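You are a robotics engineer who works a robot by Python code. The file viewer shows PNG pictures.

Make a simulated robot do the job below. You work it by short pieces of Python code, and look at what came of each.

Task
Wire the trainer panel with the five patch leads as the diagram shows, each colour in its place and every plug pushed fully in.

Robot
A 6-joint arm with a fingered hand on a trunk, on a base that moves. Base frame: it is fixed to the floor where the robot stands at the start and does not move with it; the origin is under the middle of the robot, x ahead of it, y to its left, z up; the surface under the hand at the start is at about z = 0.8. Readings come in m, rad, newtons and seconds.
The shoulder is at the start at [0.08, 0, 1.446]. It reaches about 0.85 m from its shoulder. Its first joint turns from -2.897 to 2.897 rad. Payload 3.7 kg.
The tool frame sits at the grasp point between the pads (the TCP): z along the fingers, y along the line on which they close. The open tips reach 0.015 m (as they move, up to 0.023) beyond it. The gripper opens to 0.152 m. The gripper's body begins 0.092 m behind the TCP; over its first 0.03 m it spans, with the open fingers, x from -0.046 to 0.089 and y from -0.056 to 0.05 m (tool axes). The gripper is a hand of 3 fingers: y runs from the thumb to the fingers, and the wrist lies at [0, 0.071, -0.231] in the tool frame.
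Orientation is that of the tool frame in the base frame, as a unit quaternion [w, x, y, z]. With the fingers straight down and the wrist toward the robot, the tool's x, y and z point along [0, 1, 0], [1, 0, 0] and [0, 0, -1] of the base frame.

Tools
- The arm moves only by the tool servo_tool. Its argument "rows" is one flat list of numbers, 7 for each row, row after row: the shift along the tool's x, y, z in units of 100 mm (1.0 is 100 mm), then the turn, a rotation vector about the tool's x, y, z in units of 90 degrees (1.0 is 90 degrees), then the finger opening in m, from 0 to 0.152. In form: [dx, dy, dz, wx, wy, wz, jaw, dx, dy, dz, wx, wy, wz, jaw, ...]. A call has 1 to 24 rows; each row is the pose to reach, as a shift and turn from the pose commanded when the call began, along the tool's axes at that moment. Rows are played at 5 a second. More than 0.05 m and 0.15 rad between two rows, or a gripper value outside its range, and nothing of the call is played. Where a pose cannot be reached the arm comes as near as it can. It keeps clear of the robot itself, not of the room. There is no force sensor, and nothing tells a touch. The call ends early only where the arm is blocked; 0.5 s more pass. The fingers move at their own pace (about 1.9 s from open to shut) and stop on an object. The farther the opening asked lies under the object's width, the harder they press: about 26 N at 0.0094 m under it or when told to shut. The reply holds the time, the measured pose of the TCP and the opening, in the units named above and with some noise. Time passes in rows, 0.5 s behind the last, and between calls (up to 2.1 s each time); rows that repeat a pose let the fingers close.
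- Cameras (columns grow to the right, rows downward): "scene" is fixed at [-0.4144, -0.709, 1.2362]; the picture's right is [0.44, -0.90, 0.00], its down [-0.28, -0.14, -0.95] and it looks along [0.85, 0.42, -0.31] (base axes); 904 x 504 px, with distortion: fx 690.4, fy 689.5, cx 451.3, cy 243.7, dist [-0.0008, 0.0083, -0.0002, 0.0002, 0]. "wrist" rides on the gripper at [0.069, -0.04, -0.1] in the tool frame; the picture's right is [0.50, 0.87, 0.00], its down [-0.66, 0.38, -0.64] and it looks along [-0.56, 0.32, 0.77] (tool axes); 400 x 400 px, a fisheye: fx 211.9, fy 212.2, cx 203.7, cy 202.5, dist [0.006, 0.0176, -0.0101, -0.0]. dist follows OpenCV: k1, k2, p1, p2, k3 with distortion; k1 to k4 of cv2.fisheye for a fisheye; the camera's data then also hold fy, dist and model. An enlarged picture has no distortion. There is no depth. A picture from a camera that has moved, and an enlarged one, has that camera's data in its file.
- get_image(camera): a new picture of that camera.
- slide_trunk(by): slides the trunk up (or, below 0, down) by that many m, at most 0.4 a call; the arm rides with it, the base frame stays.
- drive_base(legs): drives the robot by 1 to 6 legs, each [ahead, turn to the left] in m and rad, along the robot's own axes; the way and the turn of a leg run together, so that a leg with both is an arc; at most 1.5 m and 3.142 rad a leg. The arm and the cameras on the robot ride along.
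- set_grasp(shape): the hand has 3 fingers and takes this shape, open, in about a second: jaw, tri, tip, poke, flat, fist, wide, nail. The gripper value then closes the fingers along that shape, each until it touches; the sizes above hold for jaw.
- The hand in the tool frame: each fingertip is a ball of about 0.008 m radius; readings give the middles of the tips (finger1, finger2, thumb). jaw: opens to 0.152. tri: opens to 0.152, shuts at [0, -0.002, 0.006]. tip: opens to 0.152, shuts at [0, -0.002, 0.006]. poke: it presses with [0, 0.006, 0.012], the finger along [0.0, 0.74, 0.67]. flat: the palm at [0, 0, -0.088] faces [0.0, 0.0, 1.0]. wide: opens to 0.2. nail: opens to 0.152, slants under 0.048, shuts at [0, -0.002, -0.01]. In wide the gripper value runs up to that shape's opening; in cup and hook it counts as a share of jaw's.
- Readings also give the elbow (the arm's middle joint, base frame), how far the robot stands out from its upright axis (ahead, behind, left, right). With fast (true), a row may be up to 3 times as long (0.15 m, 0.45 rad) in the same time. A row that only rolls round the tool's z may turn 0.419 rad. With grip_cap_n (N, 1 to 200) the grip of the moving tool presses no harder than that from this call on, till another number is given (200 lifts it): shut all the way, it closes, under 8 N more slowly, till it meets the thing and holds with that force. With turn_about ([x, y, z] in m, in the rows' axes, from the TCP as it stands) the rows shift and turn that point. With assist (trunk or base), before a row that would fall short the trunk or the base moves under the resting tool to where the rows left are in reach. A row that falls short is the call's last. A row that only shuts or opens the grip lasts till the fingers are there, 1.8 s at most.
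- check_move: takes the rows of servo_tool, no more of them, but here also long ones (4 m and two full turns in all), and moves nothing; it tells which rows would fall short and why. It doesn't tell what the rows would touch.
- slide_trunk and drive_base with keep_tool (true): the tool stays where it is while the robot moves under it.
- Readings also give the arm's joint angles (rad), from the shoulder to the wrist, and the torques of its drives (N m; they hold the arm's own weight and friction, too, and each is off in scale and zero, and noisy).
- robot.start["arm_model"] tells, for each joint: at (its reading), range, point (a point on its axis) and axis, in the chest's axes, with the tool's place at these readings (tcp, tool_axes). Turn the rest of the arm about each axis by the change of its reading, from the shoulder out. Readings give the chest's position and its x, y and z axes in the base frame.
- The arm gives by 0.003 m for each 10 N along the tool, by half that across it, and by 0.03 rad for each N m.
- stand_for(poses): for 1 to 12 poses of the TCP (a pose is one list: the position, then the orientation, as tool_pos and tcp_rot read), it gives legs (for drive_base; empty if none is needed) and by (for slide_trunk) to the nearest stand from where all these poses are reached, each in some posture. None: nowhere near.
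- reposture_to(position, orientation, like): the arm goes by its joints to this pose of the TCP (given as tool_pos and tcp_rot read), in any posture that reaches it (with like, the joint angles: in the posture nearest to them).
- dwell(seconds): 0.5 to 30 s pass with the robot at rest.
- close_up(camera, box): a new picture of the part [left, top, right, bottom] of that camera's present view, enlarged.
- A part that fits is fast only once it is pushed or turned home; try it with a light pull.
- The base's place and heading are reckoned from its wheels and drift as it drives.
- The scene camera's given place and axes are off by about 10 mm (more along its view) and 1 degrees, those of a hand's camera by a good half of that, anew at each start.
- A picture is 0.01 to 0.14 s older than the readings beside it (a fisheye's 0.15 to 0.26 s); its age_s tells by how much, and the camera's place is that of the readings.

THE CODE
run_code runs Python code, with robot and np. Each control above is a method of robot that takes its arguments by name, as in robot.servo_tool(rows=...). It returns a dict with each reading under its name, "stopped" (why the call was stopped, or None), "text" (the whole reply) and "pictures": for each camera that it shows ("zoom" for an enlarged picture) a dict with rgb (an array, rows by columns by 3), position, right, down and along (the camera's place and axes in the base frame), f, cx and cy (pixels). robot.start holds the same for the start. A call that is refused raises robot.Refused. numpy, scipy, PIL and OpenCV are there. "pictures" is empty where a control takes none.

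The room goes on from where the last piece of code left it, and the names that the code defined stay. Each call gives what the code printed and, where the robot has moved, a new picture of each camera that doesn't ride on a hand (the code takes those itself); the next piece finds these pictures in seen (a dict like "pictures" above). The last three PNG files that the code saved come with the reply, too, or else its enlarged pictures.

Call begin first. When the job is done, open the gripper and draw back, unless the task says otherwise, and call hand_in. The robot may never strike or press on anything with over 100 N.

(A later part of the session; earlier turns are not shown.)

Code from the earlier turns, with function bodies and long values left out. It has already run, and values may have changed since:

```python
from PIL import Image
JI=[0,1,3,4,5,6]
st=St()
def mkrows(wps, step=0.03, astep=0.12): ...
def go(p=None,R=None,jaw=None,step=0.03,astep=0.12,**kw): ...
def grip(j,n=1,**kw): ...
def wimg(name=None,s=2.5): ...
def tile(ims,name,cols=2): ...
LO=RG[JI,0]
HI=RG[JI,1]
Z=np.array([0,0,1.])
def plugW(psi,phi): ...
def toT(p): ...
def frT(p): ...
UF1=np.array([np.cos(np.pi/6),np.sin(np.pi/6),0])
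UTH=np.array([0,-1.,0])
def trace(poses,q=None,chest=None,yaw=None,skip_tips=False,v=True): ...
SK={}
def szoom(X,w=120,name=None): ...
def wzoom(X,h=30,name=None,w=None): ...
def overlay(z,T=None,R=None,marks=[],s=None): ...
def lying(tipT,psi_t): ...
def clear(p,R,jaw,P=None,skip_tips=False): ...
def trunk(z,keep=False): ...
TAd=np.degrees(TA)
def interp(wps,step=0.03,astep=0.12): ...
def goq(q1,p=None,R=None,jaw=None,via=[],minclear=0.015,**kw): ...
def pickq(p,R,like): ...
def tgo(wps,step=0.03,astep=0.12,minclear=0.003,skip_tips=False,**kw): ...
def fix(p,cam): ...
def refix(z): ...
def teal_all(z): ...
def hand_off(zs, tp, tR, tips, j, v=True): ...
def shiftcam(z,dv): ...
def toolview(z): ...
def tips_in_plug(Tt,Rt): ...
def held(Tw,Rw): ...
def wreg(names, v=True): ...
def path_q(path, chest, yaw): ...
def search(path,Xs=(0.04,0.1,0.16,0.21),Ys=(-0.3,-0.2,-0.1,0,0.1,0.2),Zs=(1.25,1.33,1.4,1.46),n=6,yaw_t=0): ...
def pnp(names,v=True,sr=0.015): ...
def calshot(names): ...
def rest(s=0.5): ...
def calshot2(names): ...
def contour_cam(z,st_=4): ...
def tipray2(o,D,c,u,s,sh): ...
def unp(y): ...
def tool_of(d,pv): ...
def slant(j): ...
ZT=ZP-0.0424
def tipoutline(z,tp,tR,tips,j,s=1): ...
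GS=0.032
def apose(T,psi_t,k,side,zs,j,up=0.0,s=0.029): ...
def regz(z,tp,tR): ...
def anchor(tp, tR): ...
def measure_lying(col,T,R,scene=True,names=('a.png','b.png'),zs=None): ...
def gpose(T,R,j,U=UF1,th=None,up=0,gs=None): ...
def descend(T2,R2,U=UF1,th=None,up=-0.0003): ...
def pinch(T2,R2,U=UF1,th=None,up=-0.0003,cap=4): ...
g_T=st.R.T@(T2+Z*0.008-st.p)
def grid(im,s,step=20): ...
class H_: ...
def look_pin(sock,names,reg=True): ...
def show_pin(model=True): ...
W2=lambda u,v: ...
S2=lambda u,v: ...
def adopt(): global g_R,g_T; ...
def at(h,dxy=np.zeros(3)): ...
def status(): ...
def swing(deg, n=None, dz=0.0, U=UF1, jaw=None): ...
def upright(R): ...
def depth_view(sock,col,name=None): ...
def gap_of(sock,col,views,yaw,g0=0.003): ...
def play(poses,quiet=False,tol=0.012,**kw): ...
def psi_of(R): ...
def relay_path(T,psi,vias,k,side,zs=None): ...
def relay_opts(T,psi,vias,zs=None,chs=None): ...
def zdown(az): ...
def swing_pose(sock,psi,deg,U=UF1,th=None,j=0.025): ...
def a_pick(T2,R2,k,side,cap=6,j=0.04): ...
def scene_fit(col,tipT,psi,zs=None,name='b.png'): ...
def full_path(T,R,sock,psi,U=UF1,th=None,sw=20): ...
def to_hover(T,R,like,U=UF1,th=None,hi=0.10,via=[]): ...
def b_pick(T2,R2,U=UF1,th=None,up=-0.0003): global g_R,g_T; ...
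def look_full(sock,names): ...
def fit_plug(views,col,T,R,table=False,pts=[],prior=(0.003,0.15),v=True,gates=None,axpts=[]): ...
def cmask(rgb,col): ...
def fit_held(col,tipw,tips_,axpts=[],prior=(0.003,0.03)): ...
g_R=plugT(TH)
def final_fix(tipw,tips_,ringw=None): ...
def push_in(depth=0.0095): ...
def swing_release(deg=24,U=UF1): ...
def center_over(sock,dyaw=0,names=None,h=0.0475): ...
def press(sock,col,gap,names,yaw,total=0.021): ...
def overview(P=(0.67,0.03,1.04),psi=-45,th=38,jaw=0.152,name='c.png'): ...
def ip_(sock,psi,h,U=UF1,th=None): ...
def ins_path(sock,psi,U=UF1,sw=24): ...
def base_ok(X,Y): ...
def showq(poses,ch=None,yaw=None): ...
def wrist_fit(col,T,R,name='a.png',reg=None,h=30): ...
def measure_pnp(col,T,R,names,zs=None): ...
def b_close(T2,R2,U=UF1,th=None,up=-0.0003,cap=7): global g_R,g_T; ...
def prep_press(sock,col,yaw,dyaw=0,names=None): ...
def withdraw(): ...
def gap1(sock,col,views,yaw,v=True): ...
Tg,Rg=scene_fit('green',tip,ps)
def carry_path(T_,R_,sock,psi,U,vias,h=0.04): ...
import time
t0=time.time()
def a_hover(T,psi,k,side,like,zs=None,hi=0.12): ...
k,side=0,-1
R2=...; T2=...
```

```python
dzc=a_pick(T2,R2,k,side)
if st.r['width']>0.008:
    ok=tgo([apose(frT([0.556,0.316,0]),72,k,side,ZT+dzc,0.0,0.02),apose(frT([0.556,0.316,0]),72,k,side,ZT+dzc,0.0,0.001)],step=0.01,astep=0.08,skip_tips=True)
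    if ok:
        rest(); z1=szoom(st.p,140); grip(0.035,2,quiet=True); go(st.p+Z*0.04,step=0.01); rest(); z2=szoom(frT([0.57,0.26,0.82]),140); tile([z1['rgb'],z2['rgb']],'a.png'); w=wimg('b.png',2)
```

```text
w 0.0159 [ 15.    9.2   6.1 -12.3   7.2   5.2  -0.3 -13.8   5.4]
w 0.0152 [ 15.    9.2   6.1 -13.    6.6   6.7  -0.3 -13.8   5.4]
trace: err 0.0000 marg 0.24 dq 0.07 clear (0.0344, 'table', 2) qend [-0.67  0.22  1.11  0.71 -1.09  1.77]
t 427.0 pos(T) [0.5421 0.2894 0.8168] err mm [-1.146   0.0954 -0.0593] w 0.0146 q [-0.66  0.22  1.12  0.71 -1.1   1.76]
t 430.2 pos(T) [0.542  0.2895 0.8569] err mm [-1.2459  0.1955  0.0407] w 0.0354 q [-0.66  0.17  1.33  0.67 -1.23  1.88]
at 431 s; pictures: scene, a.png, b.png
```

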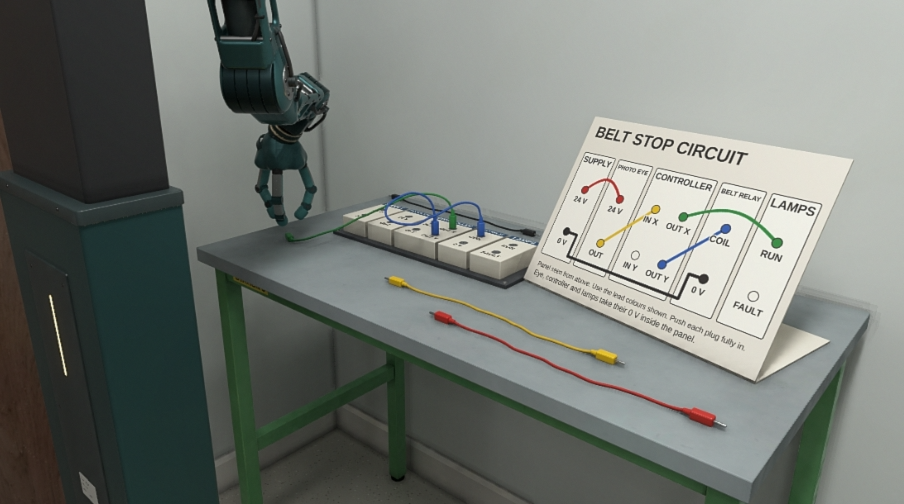

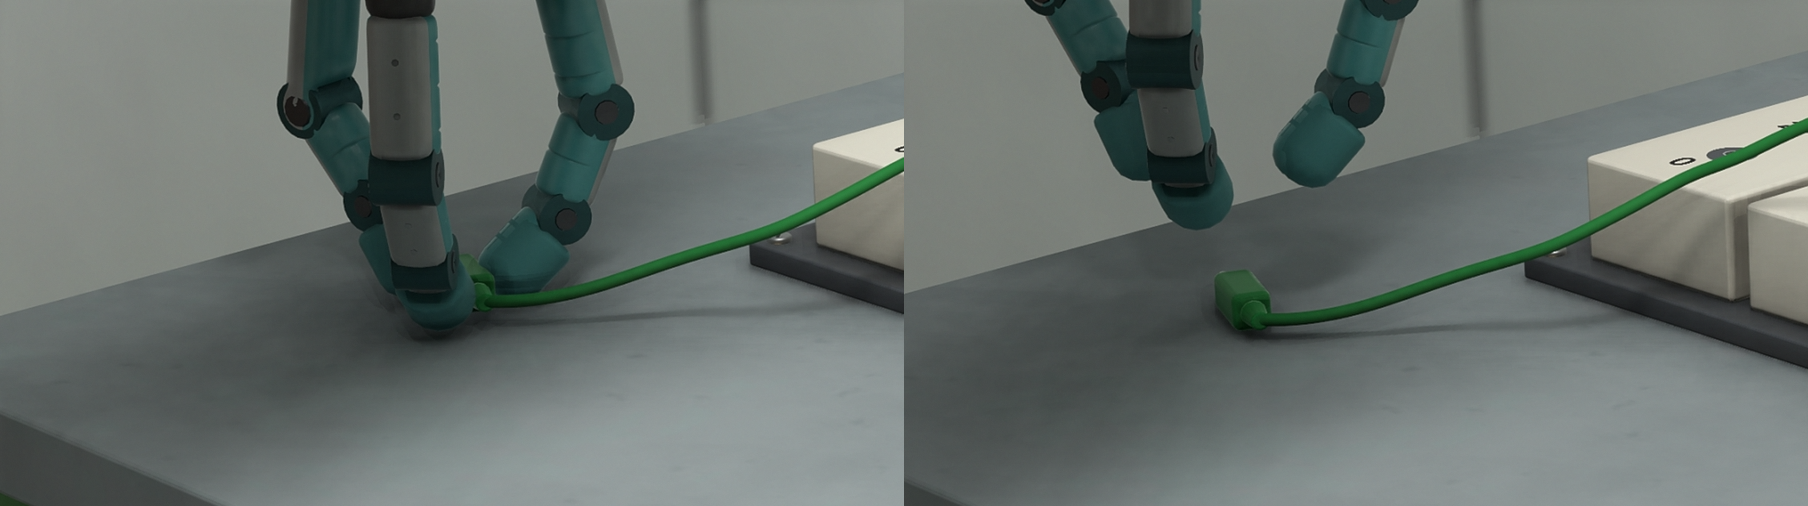

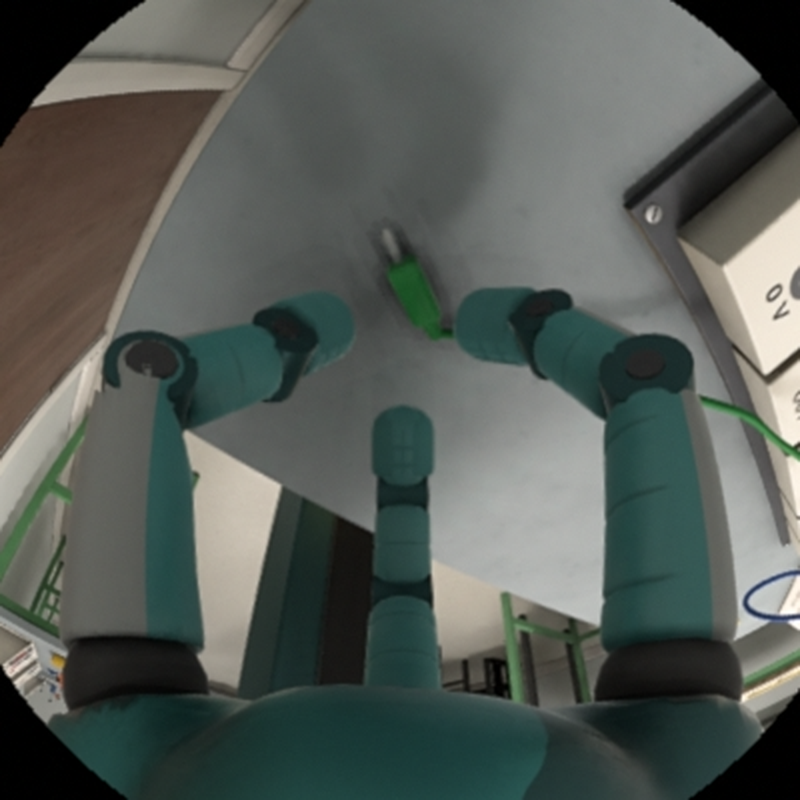

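```python
Tg,Rg=wrist_fit('green',*lying((0.556,0.316),72))
for tip,ps in (((0.575,0.33),90),((0.565,0.325),95),((0.56,0.32),100),((0.555,0.315),105)):
    T_,R_=lying(tip,ps); g=gpose(T_,R_,0.03)
    print(tip,ps,clear(*g,skip_tips=True),clear(*gpose(T_,R_,0.03,up=0.02,gs=GS+0.035)))
    for cz in (1.40,1.44,1.47):
        pth=interp([gpose(T_,R_,0.03,up=0.02,gs=GS+0.035),g,gpose(T_,R_,0.0,up=0.015),gpose(frT([0.60,0.29,0.87]),plugW(70+TAd,0),0),gpose(frT([0.70,0.26,0.95]),plugW(45+TAd,10),0)],0.03,0.1)
        print('  ',cz,[(round(float(m),2),round(float(dq),2),np.round(Q[0],2),np.round(Q[2],2)) for m,dq,Q in path_q(pth,np.r_[st.chest[:2],cz],st.yaw) if m>0])
```

```text
fit n [286] rms mm 0.21 tip(T) [0.5602 0.3146 0.8055] psi_t 66.9 a(T) [0.3918 0.92   0.    ]
(0.575, 0.33) 90 (0.0054, 'panel', 9) (0.0073, 'panel', 9)
   1.4 [(0.05, 0.14, array([-0.28,  0.24,  1.21,  0.62, -1.91, -0.45]), array([-0.37,  0.3 ,  1.04,  0.63, -1.77, -0.44]))]
   1.44 [(0.16, 0.19, array([-0.28,  0.29,  0.98,  0.59, -1.76, -0.56]), array([-0.37,  0.39,  0.73,  0.62, -1.59, -0.57]))]
   1.47 []
(0.565, 0.325) 95 (0.0089, 'panel', 9) (0.0078, 'panel', 9)
   1.4 [(0.05, 0.14, array([-0.28,  0.27,  1.17,  0.57, -1.95, -0.54]), array([-0.37,  0.33,  1.  ,  0.59, -1.81, -0.52]))]
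   1.44 [(0.16, 0.17, array([-0.28,  0.33,  0.92,  0.54, -1.79, -0.64]), array([-0.37,  0.42,  0.67,  0.58, -1.61, -0.66]))]
   1.47 []
(0.56, 0.32) 100 (0.0074, 'panel', 10) (0.0041, 'panel', 9)
   1.4 [(0.03, 0.14, array([-0.28,  0.32,  1.09,  0.52, -1.97, -0.63]), array([-0.36,  0.37,  0.93,  0.55, -1.84, -0.62]))]
   1.44 [(0.16, 0.18, array([-0.28,  0.39,  0.82,  0.49, -1.79, -0.74]), array([-0.36,  0.49,  0.54,  0.53, -1.6 , -0.76]))]
   1.47 []
(0.555, 0.315) 105 (0.005, 'panel', 10) (0.0012, 'panel', 9)
   1.4 [(0.02, 0.14, array([-0.28,  0.37,  1.01,  0.47, -1.99, -0.73]), array([-0.36,  0.42,  0.86,  0.5 , -1.85, -0.71]))]
   1.44 []
   1.47 []
at 431 s; pictures: a.png
```

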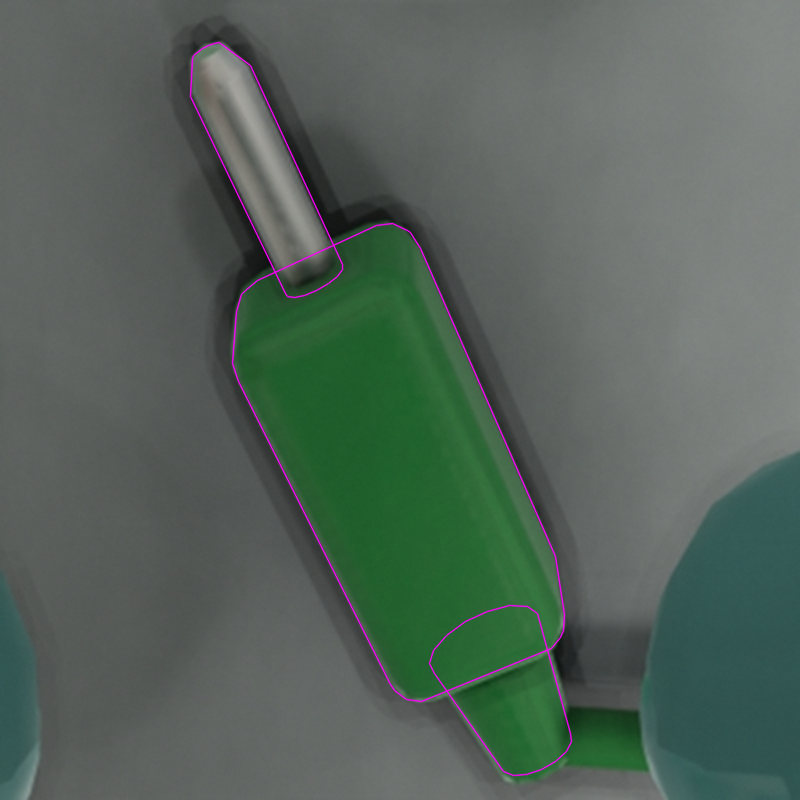

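```python
tgo([apose(Tg,psi_of(Rg),k,side,ZT,0.045,0.02)],step=0.015)
T2,R2=measure_lying('green',Tg,Rg,scene=False); T2[2]+=dzc
dzc=a_pick(T2,R2,k,side); print(dzc)
if st.r['width']>0.008:
    ok=tgo([apose(frT([0.562,0.322,0]),101,k,side,ZT+dzc,0.0,0.02),apose(frT([0.562,0.322,0]),101,k,side,ZT+dzc,0.0,0.001)],step=0.01,astep=0.08,skip_tips=True)
    if ok:
        rest(); grip(0.035,2,quiet=True); go(st.p+Z*0.04,step=0.01,jaw=0.07); rest(); Tg,Rg=wrist_fit('green',*lying((0.562,0.322),99)); w=wimg('b.png',2)
```

```text
trace: err 0.0000 marg 0.84 dq 0.06 clear (0.022, 'table', 0) qend [-0.67  0.18  1.24  0.66 -1.11  1.91]
t 431.5 pos(T) [0.543  0.2893 0.8349] err mm [-2.1457  0.3442 -0.5954] w 0.0453 q [-0.67  0.18  1.24  0.67 -1.11  1.91]
fit n [146] rms mm 0.26 tip(T) [0.5584 0.3144 0.8055] psi_t 67.2 a(T) [0.3871 0.9221 0.    ]
axis z in command terms 0.8054
w 0.0143 [ 15.5   9.5   5.5 -11.7   5.3   6.3   0.  -13.5   4.1]
w 0.014 [ 15.5   9.5   5.5 -11.7   5.3   6.3   0.  -13.5   4.1]
0.00021979178778686048
trace: err 0.0000 marg 0.58 dq 0.08 clear (0.0342, 'table', 2) qend [-0.62  0.43  0.77  0.72 -1.35  1.26]
t 439.0 pos(T) [0.5618 0.2928 0.8154] err mm [-1.7174  0.4714 -1.3152] w 0.0146 q [-0.62  0.42  0.78  0.72 -1.35  1.26]
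t 442.4 pos(T) [0.5617 0.2942 0.8569] err mm [-1.4152  1.871   0.1848] w 0.0692 q [-0.62  0.35  1.07  0.7  -1.51  1.4 ]
fit n [283] rms mm 0.23 tip(T) [0.5643 0.3236 0.8055] psi_t 100.0 a(T) [-0.1742  0.9847  0.    ]
at 443 s; pictures: scene, a.png, b.png
```

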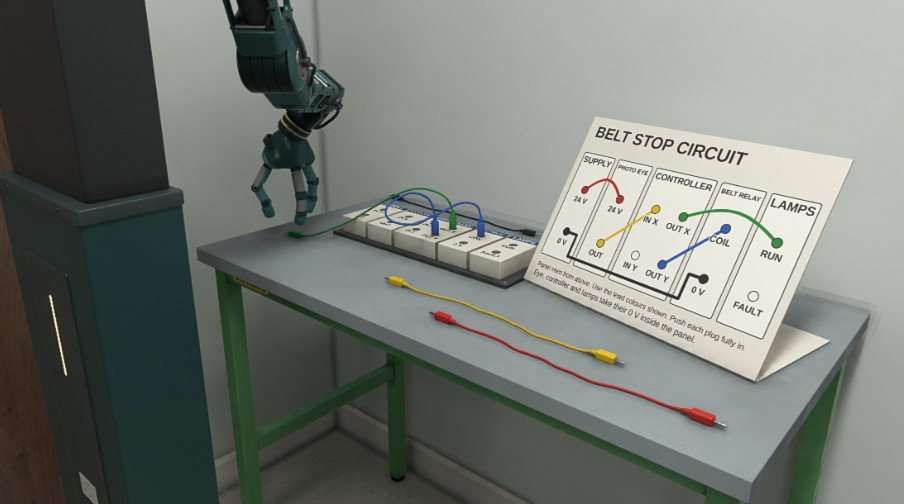

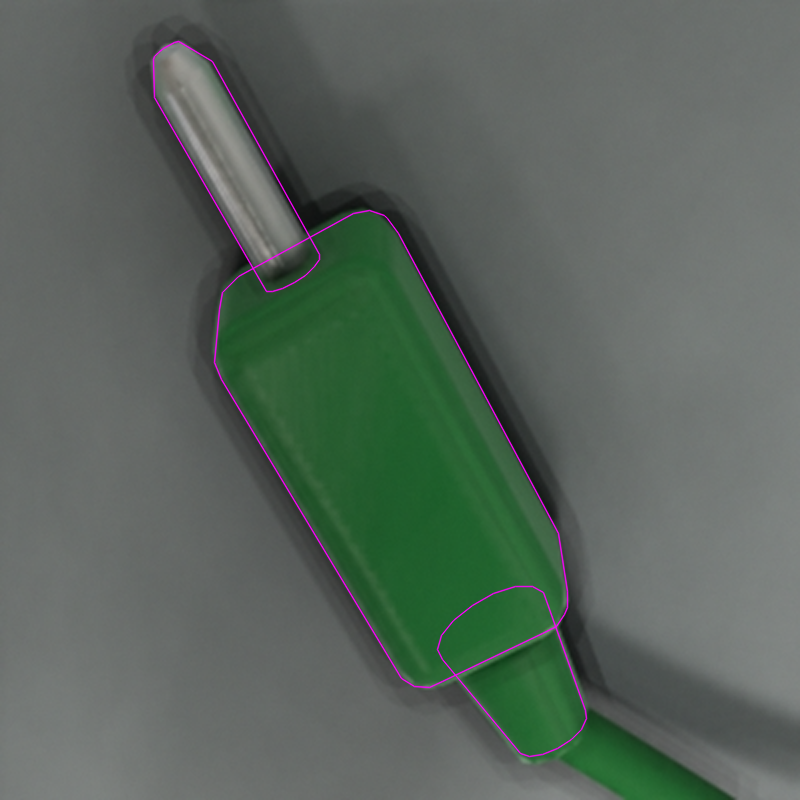

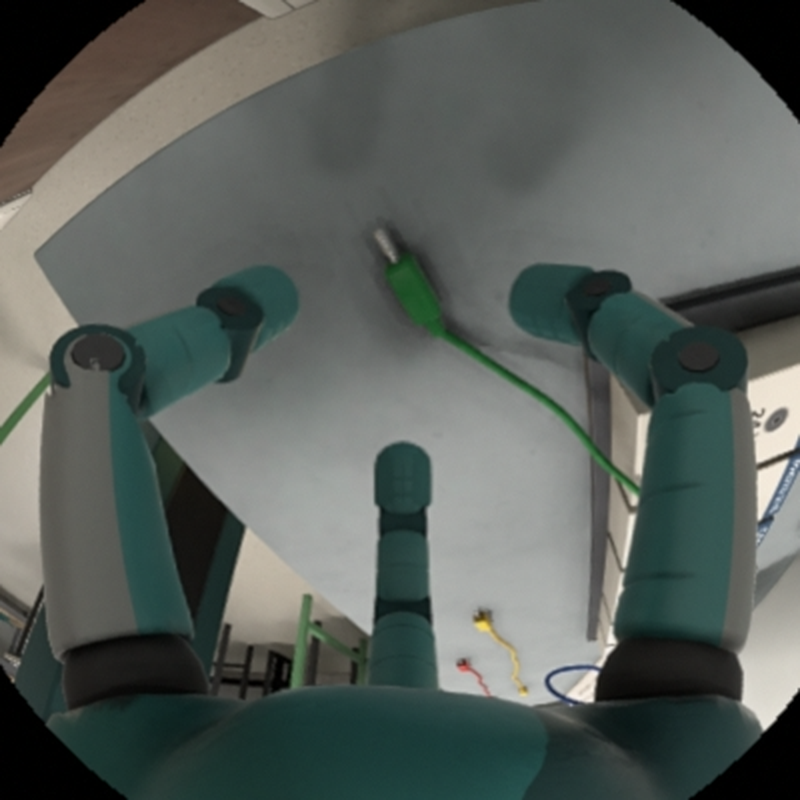

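```python
go(st.p+Z*0.07,step=0.02,quiet=True); trunk(1.44)
ok=to_hover(Tg,Rg,[-0.28,0.39,0.82,0.49,-1.79,-0.74],hi=0.05)
if ok: T2,R2=measure_lying('green',Tg,Rg); w=wimg('c.png',2)
```

```text
base(T) [0.2018 0.0054 0.    ] yaw_t -0.0 chest z 1.4423 tcp(T) [0.5615 0.2927 0.8976] stopped None
trace: err 0.0002 marg 0.10 dq 0.15 clear (0.0042, 'panel', 6) qend [-0.28  0.36  0.99  0.51 -1.91 -0.67]
not played
at 445 s; pictures: scene
```

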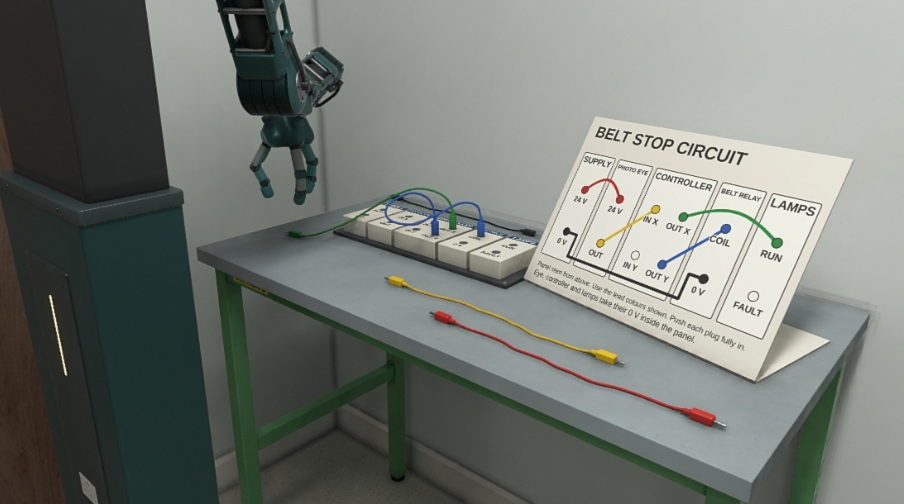

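```python
def hov(T,R,up,back,left=0.0,U=UF1,j=0.03):
    p,Rh,j=gpose(T,R,j,U,up=up,gs=GS+back); l=np.cross(Z,R[:,0]); return p+l*left,Rh,j
wp=[hov(Tg,Rg,0.06,0.015,0.01),hov(Tg,Rg,0.022,0.022,0.005)]
ps=mkrows(wp,0.02,0.1); me,mm,dj,w_,q=trace(ps)
if me<0.002 and mm>0.03 and w_[0]>0.008 and dj<0.3:
    if play(ps): T2,R2=measure_lying('green',Tg,Rg); w=wimg('c.png',2)
```

```text
trace: err 0.0001 marg 0.04 dq 0.16 clear (0.0076, 'panel', 9) qend [-0.32  0.4   0.8   0.51 -1.77 -0.71]
at 445 s; pictures: none, as the robot has not moved
```

```python
if play(ps): T2,R2=measure_lying('green',Tg,Rg); w=wimg('c.png',2)
```

```text
t 449.6 pos(T) [0.5697 0.2711 0.8441] err mm [ 1.1514 -1.1088  0.1485] w 0.0289 q [-0.31  0.4   0.8   0.51 -1.77 -0.71]
fit n [73] rms mm 0.32 tip(T) [0.5636 0.3265 0.8055] psi_t 99.4 a(T) [-0.1634  0.9866  0.    ]
hand off right/up mm [-0.138  0.325] n 90 rms 0.32
hand true-minus-read (T) mm [ 1.9085  2.8449 -0.6904] left over [0.1478 0.0227 0.    ]
fit n [205] rms mm 0.18 tip(T) [0.5616 0.3237 0.8062] psi_t 99.5 a(T) [-0.1648  0.9863  0.    ]
axis z in command terms 0.8061
at 450 s; pictures: scene, b.png, a.png, c.png
```

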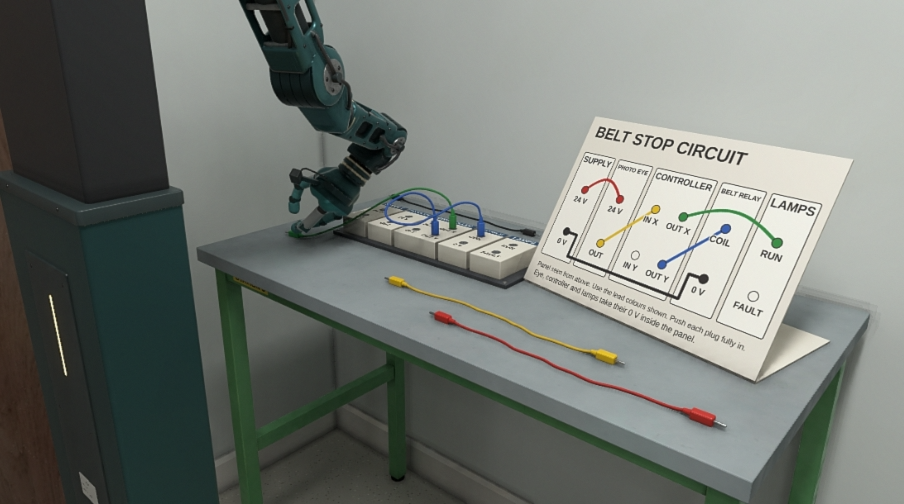

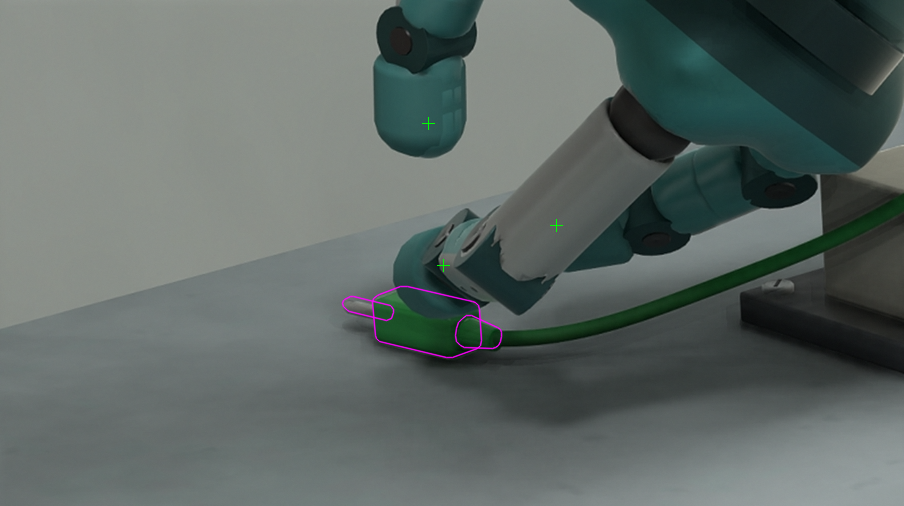

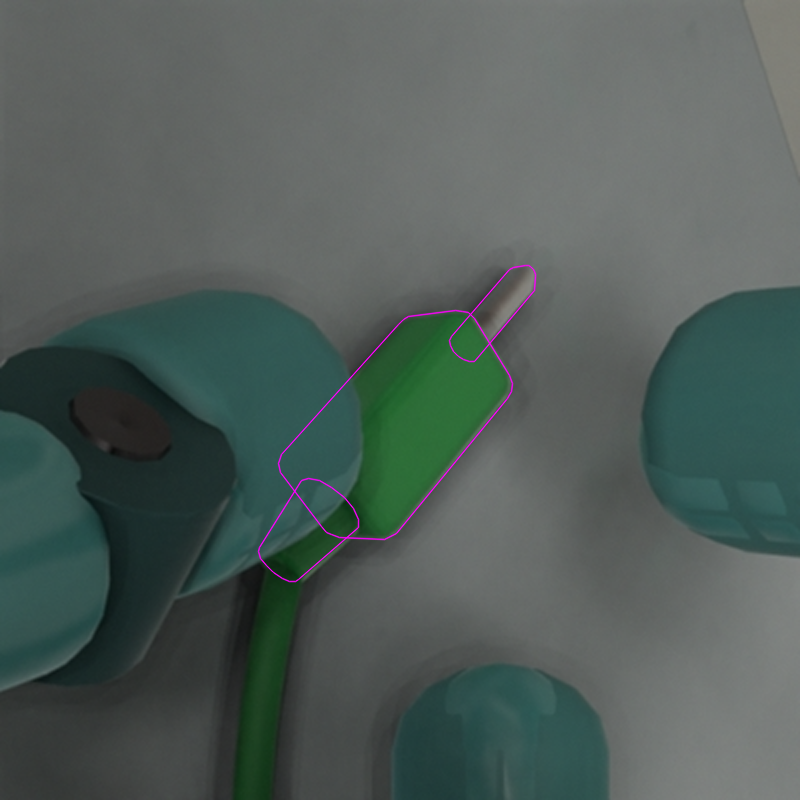

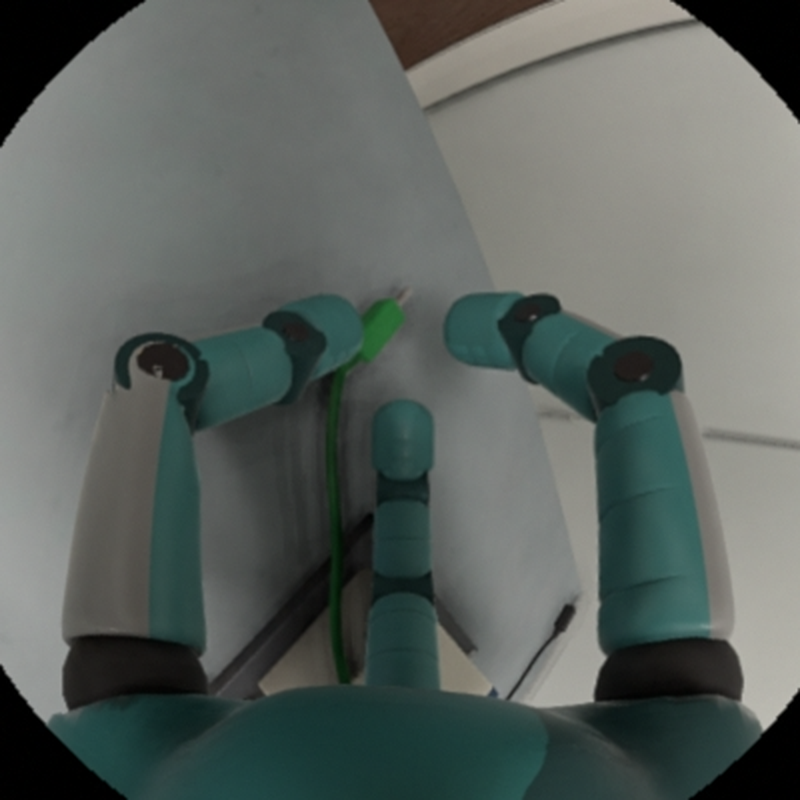

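```python
def recheck(col,T2,R2):
    rest(); zw=regz(wzoom(T2-R2[:,0]*0.028,45),st.p,st.R); T3,R3=fit_plug([zw],col,T2,R2,table=True,v=False); Image.fromarray(overlay(zw,T3,R3)).save('a.png')
    szoom(T2-R2[:,0]*0.04,100,'b.png'); d=(T3-R3[:,0]*GS)-(T2-R2[:,0]*GS); print('plug moved (along,left) mm',d@R2[:,0]*1000,d@np.cross(Z,R2[:,0])*1000,'deg',psi_of(R3)-psi_of(R2)); status(); return T3,R3
if descend(T2,R2): T3,R3=recheck('green',T2,R2)
```

```text
trace: err 0.0002 marg 0.26 dq 0.08 clear (0.0073, 'panel', 9) qend [-0.37  0.52  0.48  0.54 -1.57 -0.76]
t 451.9 pos(T) [0.5648 0.2938 0.8213] err mm [-1.1498 -0.3864 -0.1549] w 0.0256 q [-0.36  0.5   0.53  0.54 -1.59 -0.75]
plug moved (along,left) mm 1.2897694870808032 -0.6732576941609507 deg 0.9608285988534249
   meas-cmd [-1.0503 -0.6865  0.1451] tips [ 17.6  10.1   6.4 -18.3  11.2   5.5  -0.3 -21.    6.2] tq [-0.06, 9.96, 0.36, 2.38, 0.37, -0.29, -0.11]
at 452 s; pictures: scene, a.png, b.png
```

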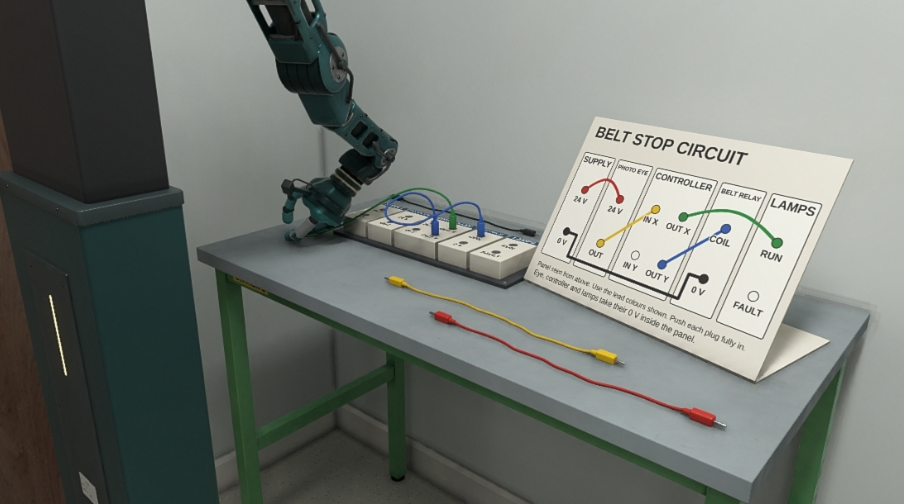

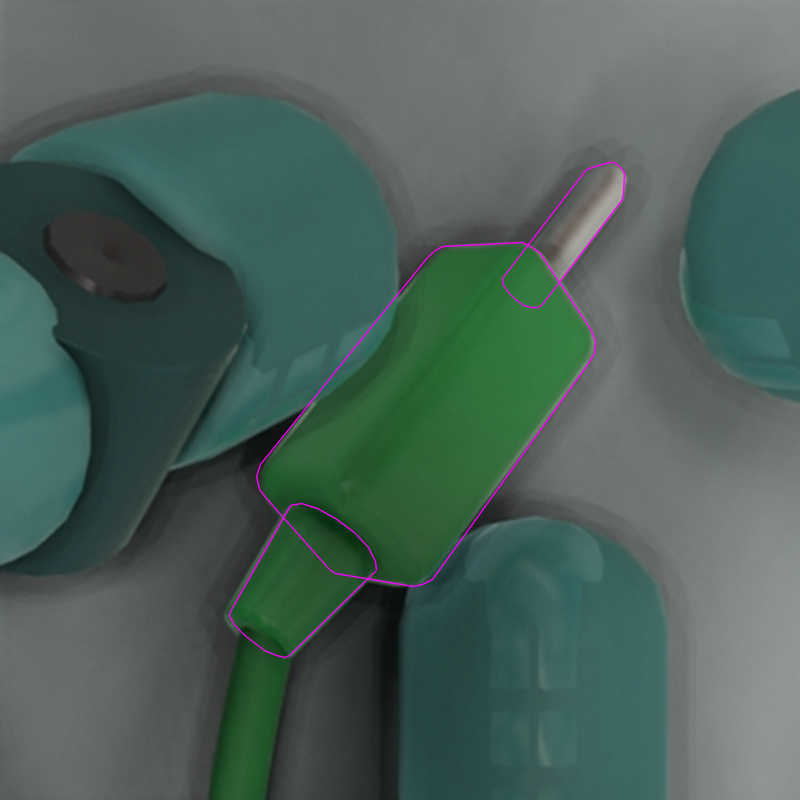

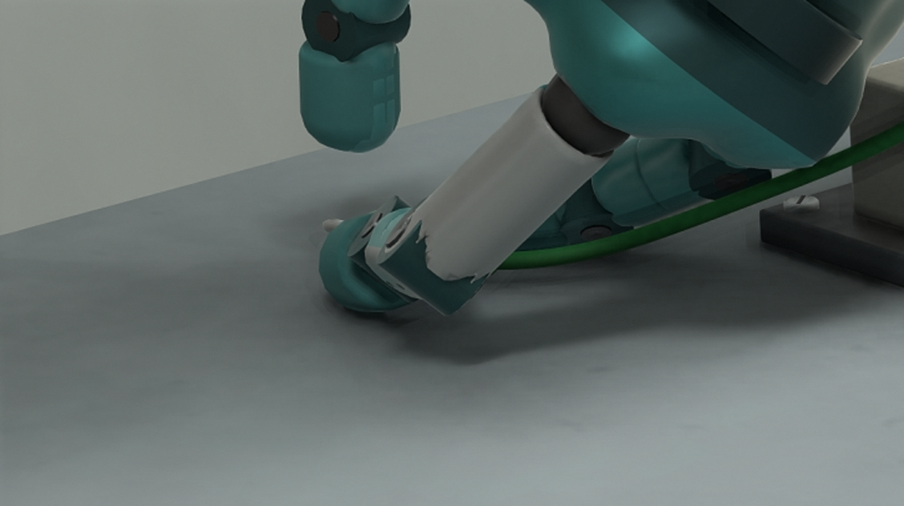

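```python
ok=b_close(T3,R3,cap=8); print(ok)
if ok:
    go(st.p+Z*0.008,step=0.004,quiet=True); go(st.p+Z*0.015-R3[:,0]*0.005,step=0.008); rest(); status()
    zw=regz(wzoom(st.p+st.R@(g_T-g_R[:,0]*0.03),45),st.p,st.R); Image.fromarray(overlay(zw,st.p+st.R@g_T,st.R@g_R)).save('a.png'); szoom(st.p,100,'b.png')
```

```text
tips [ 10.9   6.3   3.6 -12.6   8.    4.2   0.1 -14.4   4.7]
t 455.6 pos(T) [0.5671 0.2936 0.8194] err mm [ 0.4547 -0.3361  0.6047] w 0.0189 q [-0.36  0.55  0.4   0.52 -1.54 -0.8 ]
tips [ 11.1   7.4   3.6 -12.9   7.2   4.7   0.1 -14.4   4.7]
  r3 12.0 tips [ 10.4   6.    4.4 -12.9   7.2   4.7   0.1 -14.4   4.7]
  r3 10.7 tips [  8.9   5.9   2.8 -11.5   6.6   4.    0.1 -14.4   4.7]
  r3 10.7 tips [  8.9   5.9   2.8 -11.5   6.6   4.    0.1 -14.4   4.7]
  r3 10.7 tips [  8.9   5.9   2.8 -11.5   6.6   4.    0.1 -14.4   4.7]
side distance 0.024001041644062034
False
at 458 s; pictures: scene
```

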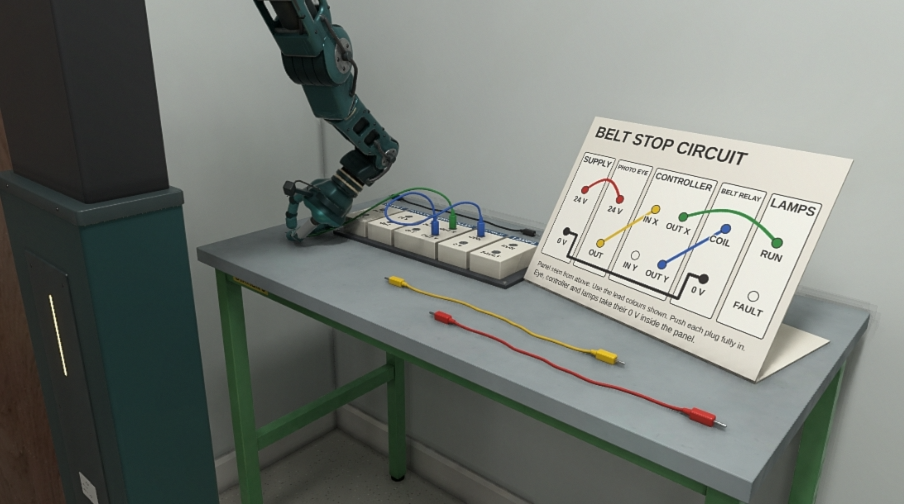

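```python
rest(); status()
zw=regz(wzoom(st.p+st.R@(g_T-g_R[:,0]*0.03),45),st.p,st.R); Image.fromarray(overlay(zw,st.p+st.R@g_T,st.R@g_R)).save('a.png'); z=szoom(st.p-Z*0.005,60); Image.fromarray(overlay(z,T3,R3)).save('b.png')
```

```text
meas-cmd [ 0.5549 -0.2362  0.5047] tips [  8.9   5.9   2.8 -11.5   6.6   4.    0.1 -14.4   4.7] tq [-0.41, 11.31, 0.3, 2.74, 0.58, -0.38, -0.15]
at 459 s; pictures: scene, a.png, b.png
```

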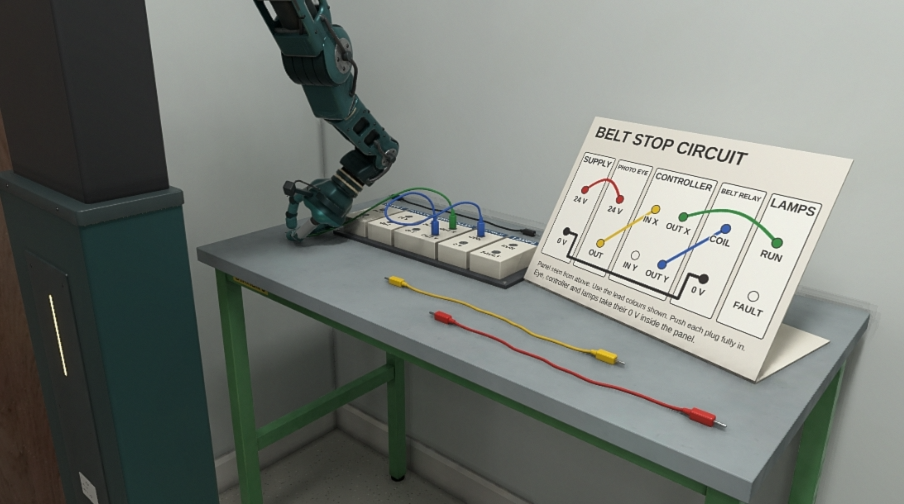

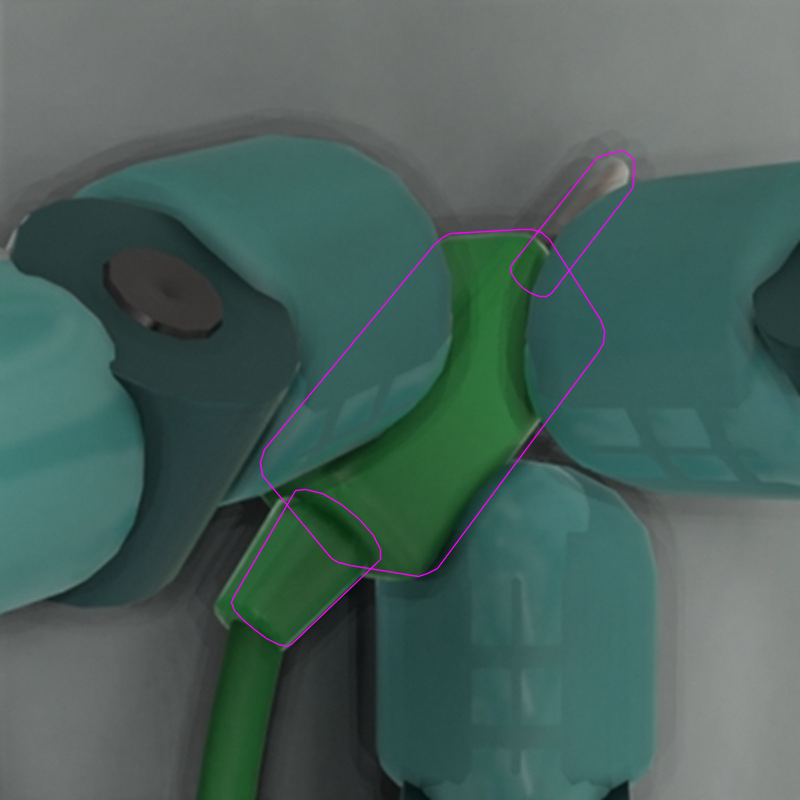

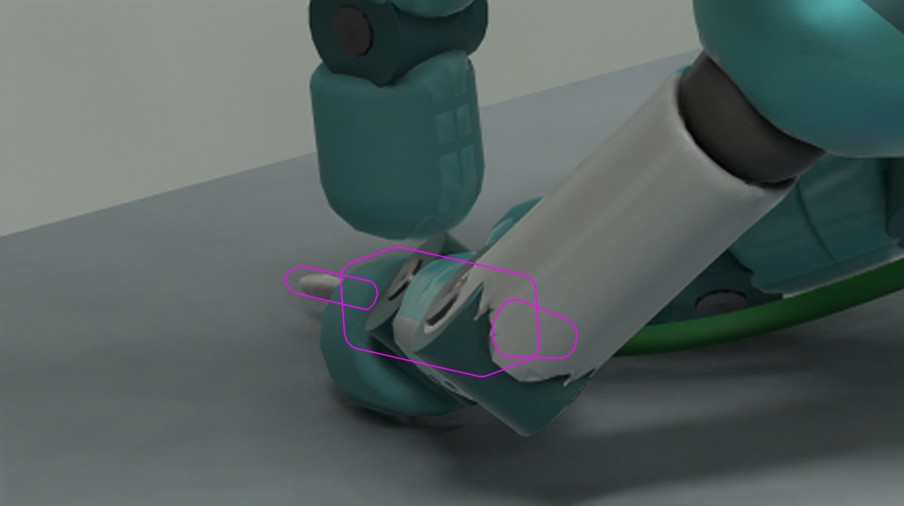

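```python
play([gpose(T3,R3,j,up=0.0002) for j in (0.018,0.022,0.026,0.026)],quiet=True)
T4,R4=recheck('green',T3,R3)
ok=b_close(T4,R4,up=0.0002,cap=7); print(ok); status()
```

```text
plug moved (along,left) mm 0.8341162705930889 0.33397638120341366 deg -1.3250320158730915
   meas-cmd [ 0.6774 -1.1068 -0.1549] tips [ 18.3  10.4   5.9 -18.7   9.5   5.7   0.2 -20.4   5.4] tq [0.67, 11.11, -0.31, 2.72, 0.81, -0.41, -0.19]
tips [ 11.5   5.4   2.8 -12.2   7.    4.4   0.5 -15.2   4.5]
t 463.0 pos(T) [0.5677 0.2943 0.8199] err mm [ 1.5241 -0.698   0.6047] w 0.0194 q [-0.36  0.5   0.51  0.54 -1.57 -0.75]
tips [  9.4   5.5   3.3 -12.2   7.    4.4   0.5 -15.2   4.5]
  r3 7.5 tips [  6.8   3.3   1.8 -12.2   7.    4.4   0.5 -15.2   4.5]
  r3 6.8 tips [  5.5   4.    0.9 -12.2   7.    4.4   0.5 -15.2   4.5]
side distance 0.025576160775221915
True
   meas-cmd [ 1.5239 -0.798   0.5047] tips [  5.5   4.    0.9 -12.2   7.    4.4   0.5 -15.2   4.5] tq [0.36, 11.41, 0.43, 2.93, 0.82, -0.43, -0.09]
at 464 s; pictures: scene, a.png, b.png
```

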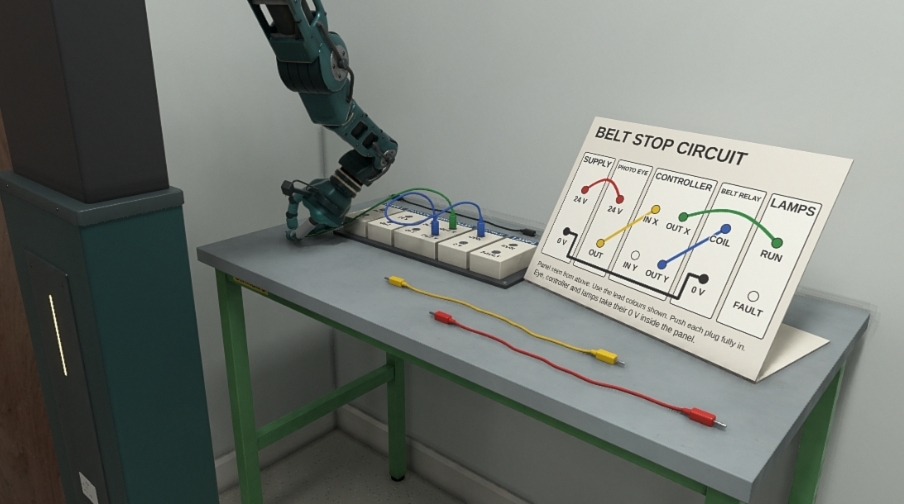

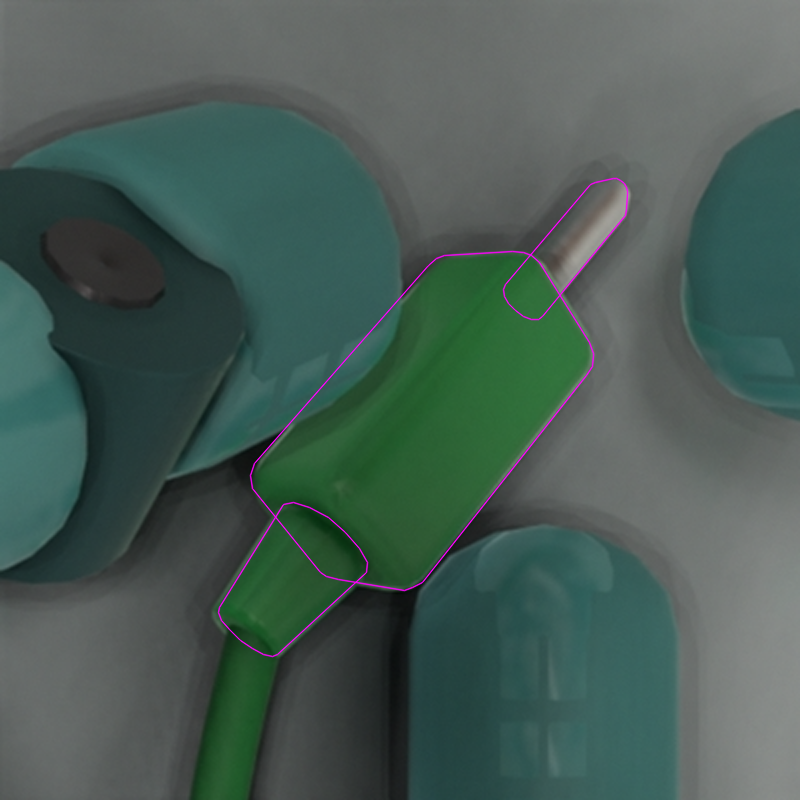

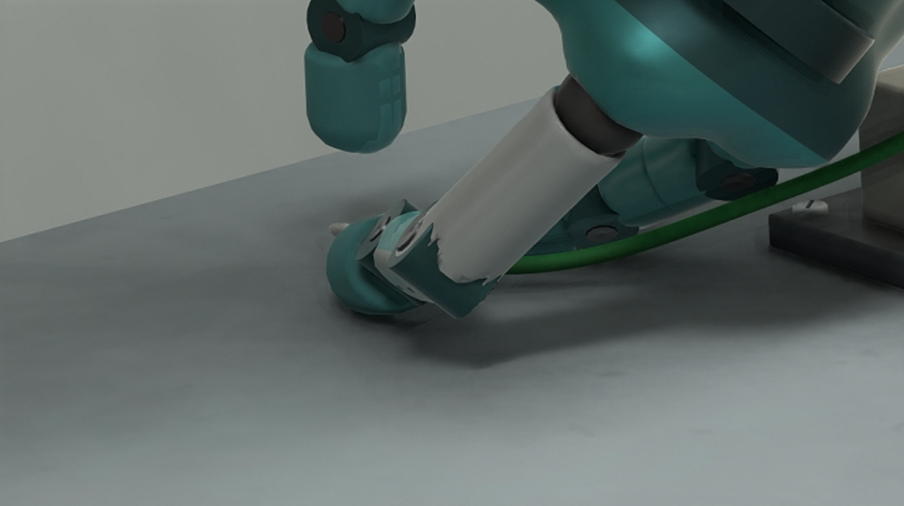

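```python
def hw(p,ps,ph): return held(frT(p),plugW(ps+TAd,ph))
def evalpath(wp,chs=None,start=True):
    pth=interp(([(st.p,st.R,0.0)] if start else [])+wp,0.03,0.12); print('clear',min(clear(*p) for p in pth[3:]))
    for cz in (chs or [st.chest[2]]):
        for m,dq,Q in path_q(pth,np.r_[st.chest[:2],cz],st.yaw):
            if start and np.abs(Q[0]-st.q[JI]).max()>0.8: continue
            M=np.minimum(Q-LO,HI-Q); i,j=np.unravel_index(M.argmin(),M.shape); print(' ',round(cz,3),'marg %.2f dq %.2f'%(m,dq),'worst j%d at %d/%d'%(j+1,i,len(Q)),np.round(toT(pth[i][0]),2),np.round(Q[i],2),'end',np.round(Q[-1],2),'min|q5| %.2f'%np.abs(Q[:,4]).min())
for zz in (0.0,-0.04):
  for psi in (-130,-136):
    vs=[((0.575,0.32,0.825),96,0),((0.60,0.30,0.87),82,0),((0.70,0.27,0.94),60,0),((0.81,0.19,1.02+zz),30,5),((0.86,0.04,1.06+zz),-15,15),((0.83,-0.08,1.05+zz),-70,30),((0.76,-0.115,0.98),-115,65)]
    wp=[hw(*v) for v in vs]+[held(SK['RUN']+Z*h,plugW(psi+TAd,90)) for h in (0.05,0.012)]
    print(zz,psi); evalpath(wp+[swing_pose('RUN',psi,24)],[1.442,1.47])
```

```text
0.0 -130
clear (0.0083, 'panel', 0)
  1.442 marg 0.09 dq 0.28 worst j5 at 6/50 [0.64 0.25 0.92] [-0.22  0.23  1.36  0.72 -1.85 -0.14] end [ 0.46  0.23  1.35  0.49 -0.86  2.75] min|q5| 0.86
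0.0 -136
clear (0.0083, 'panel', 0)
  1.442 marg 0.09 dq 0.28 worst j6 at 49/50 [ 0.72 -0.13  0.87] [ 0.44  0.2   1.39  0.37 -0.82  2.91] end [ 0.44  0.2   1.39  0.37 -0.82  2.91] min|q5| 0.79
-0.04 -130
clear (0.0083, 'panel', 0)
  1.442 marg 0.09 dq 0.28 worst j5 at 6/50 [0.64 0.25 0.92] [-0.22  0.23  1.36  0.72 -1.85 -0.14] end [ 0.46  0.23  1.35  0.49 -0.86  2.75] min|q5| 0.86
-0.04 -136
clear (0.0083, 'panel', 0)
  1.442 marg 0.09 dq 0.28 worst j6 at 49/50 [ 0.72 -0.13  0.87] [ 0.44  0.2   1.39  0.37 -0.82  2.91] end [ 0.44  0.2   1.39  0.37 -0.82  2.91] min|q5| 0.79
at 464 s; pictures: none, as the robot has not moved
```

```python
vs=[((0.575,0.32,0.825),96,0),((0.60,0.30,0.87),82,0),((0.70,0.27,0.94),60,0),((0.81,0.19,1.01),30,5),((0.86,0.04,1.05),-15,15),((0.83,-0.08,1.04),-70,30),((0.76,-0.115,0.98),-115,65)]
go(st.p+Z*0.008,step=0.004,quiet=True)
ok=tgo([hw(*v) for v in vs[:2]],step=0.012,astep=0.07,minclear=0.002) and tgo([hw(*v) for v in vs[2:5]],step=0.018,astep=0.08)
rest(); status(); w=wimg('a.png',2); szoom(frT([0.78,0.05,0.97]),300,'b.png')
```

```text
trace: err 0.0002 marg 0.17 dq 0.14 clear (0.0046, 'panel', 9) qend [-0.27  0.23  1.23  0.66 -1.84 -0.34]
t 467.0 pos(T) [0.5961 0.2671 0.8841] err mm [ 0.3667 -0.9952  0.8915] w 0.018 q [-0.27  0.23  1.24  0.66 -1.84 -0.33]
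trace: err 0.0000 marg 0.16 dq 0.07 clear (0.0381, 'panel', 7) qend [-0.03  0.5   1.66  0.5  -1.72  1.33]
t 473.1 pos(T) [0.8326 0.047  1.0723] err mm [-0.5394 -0.0158  1.1709] w 0.018 q [-0.03  0.5   1.67  0.5  -1.73  1.34]
   meas-cmd [-0.7395 -0.1155  1.2709] tips [  5.5   4.    0.9 -12.2   7.    4.4   0.5 -15.2   4.5] tq [0.55, 12.01, 0.16, 3.99, 0.43, 0.56, -0.16]
at 474 s; pictures: scene, a.png, b.png
```

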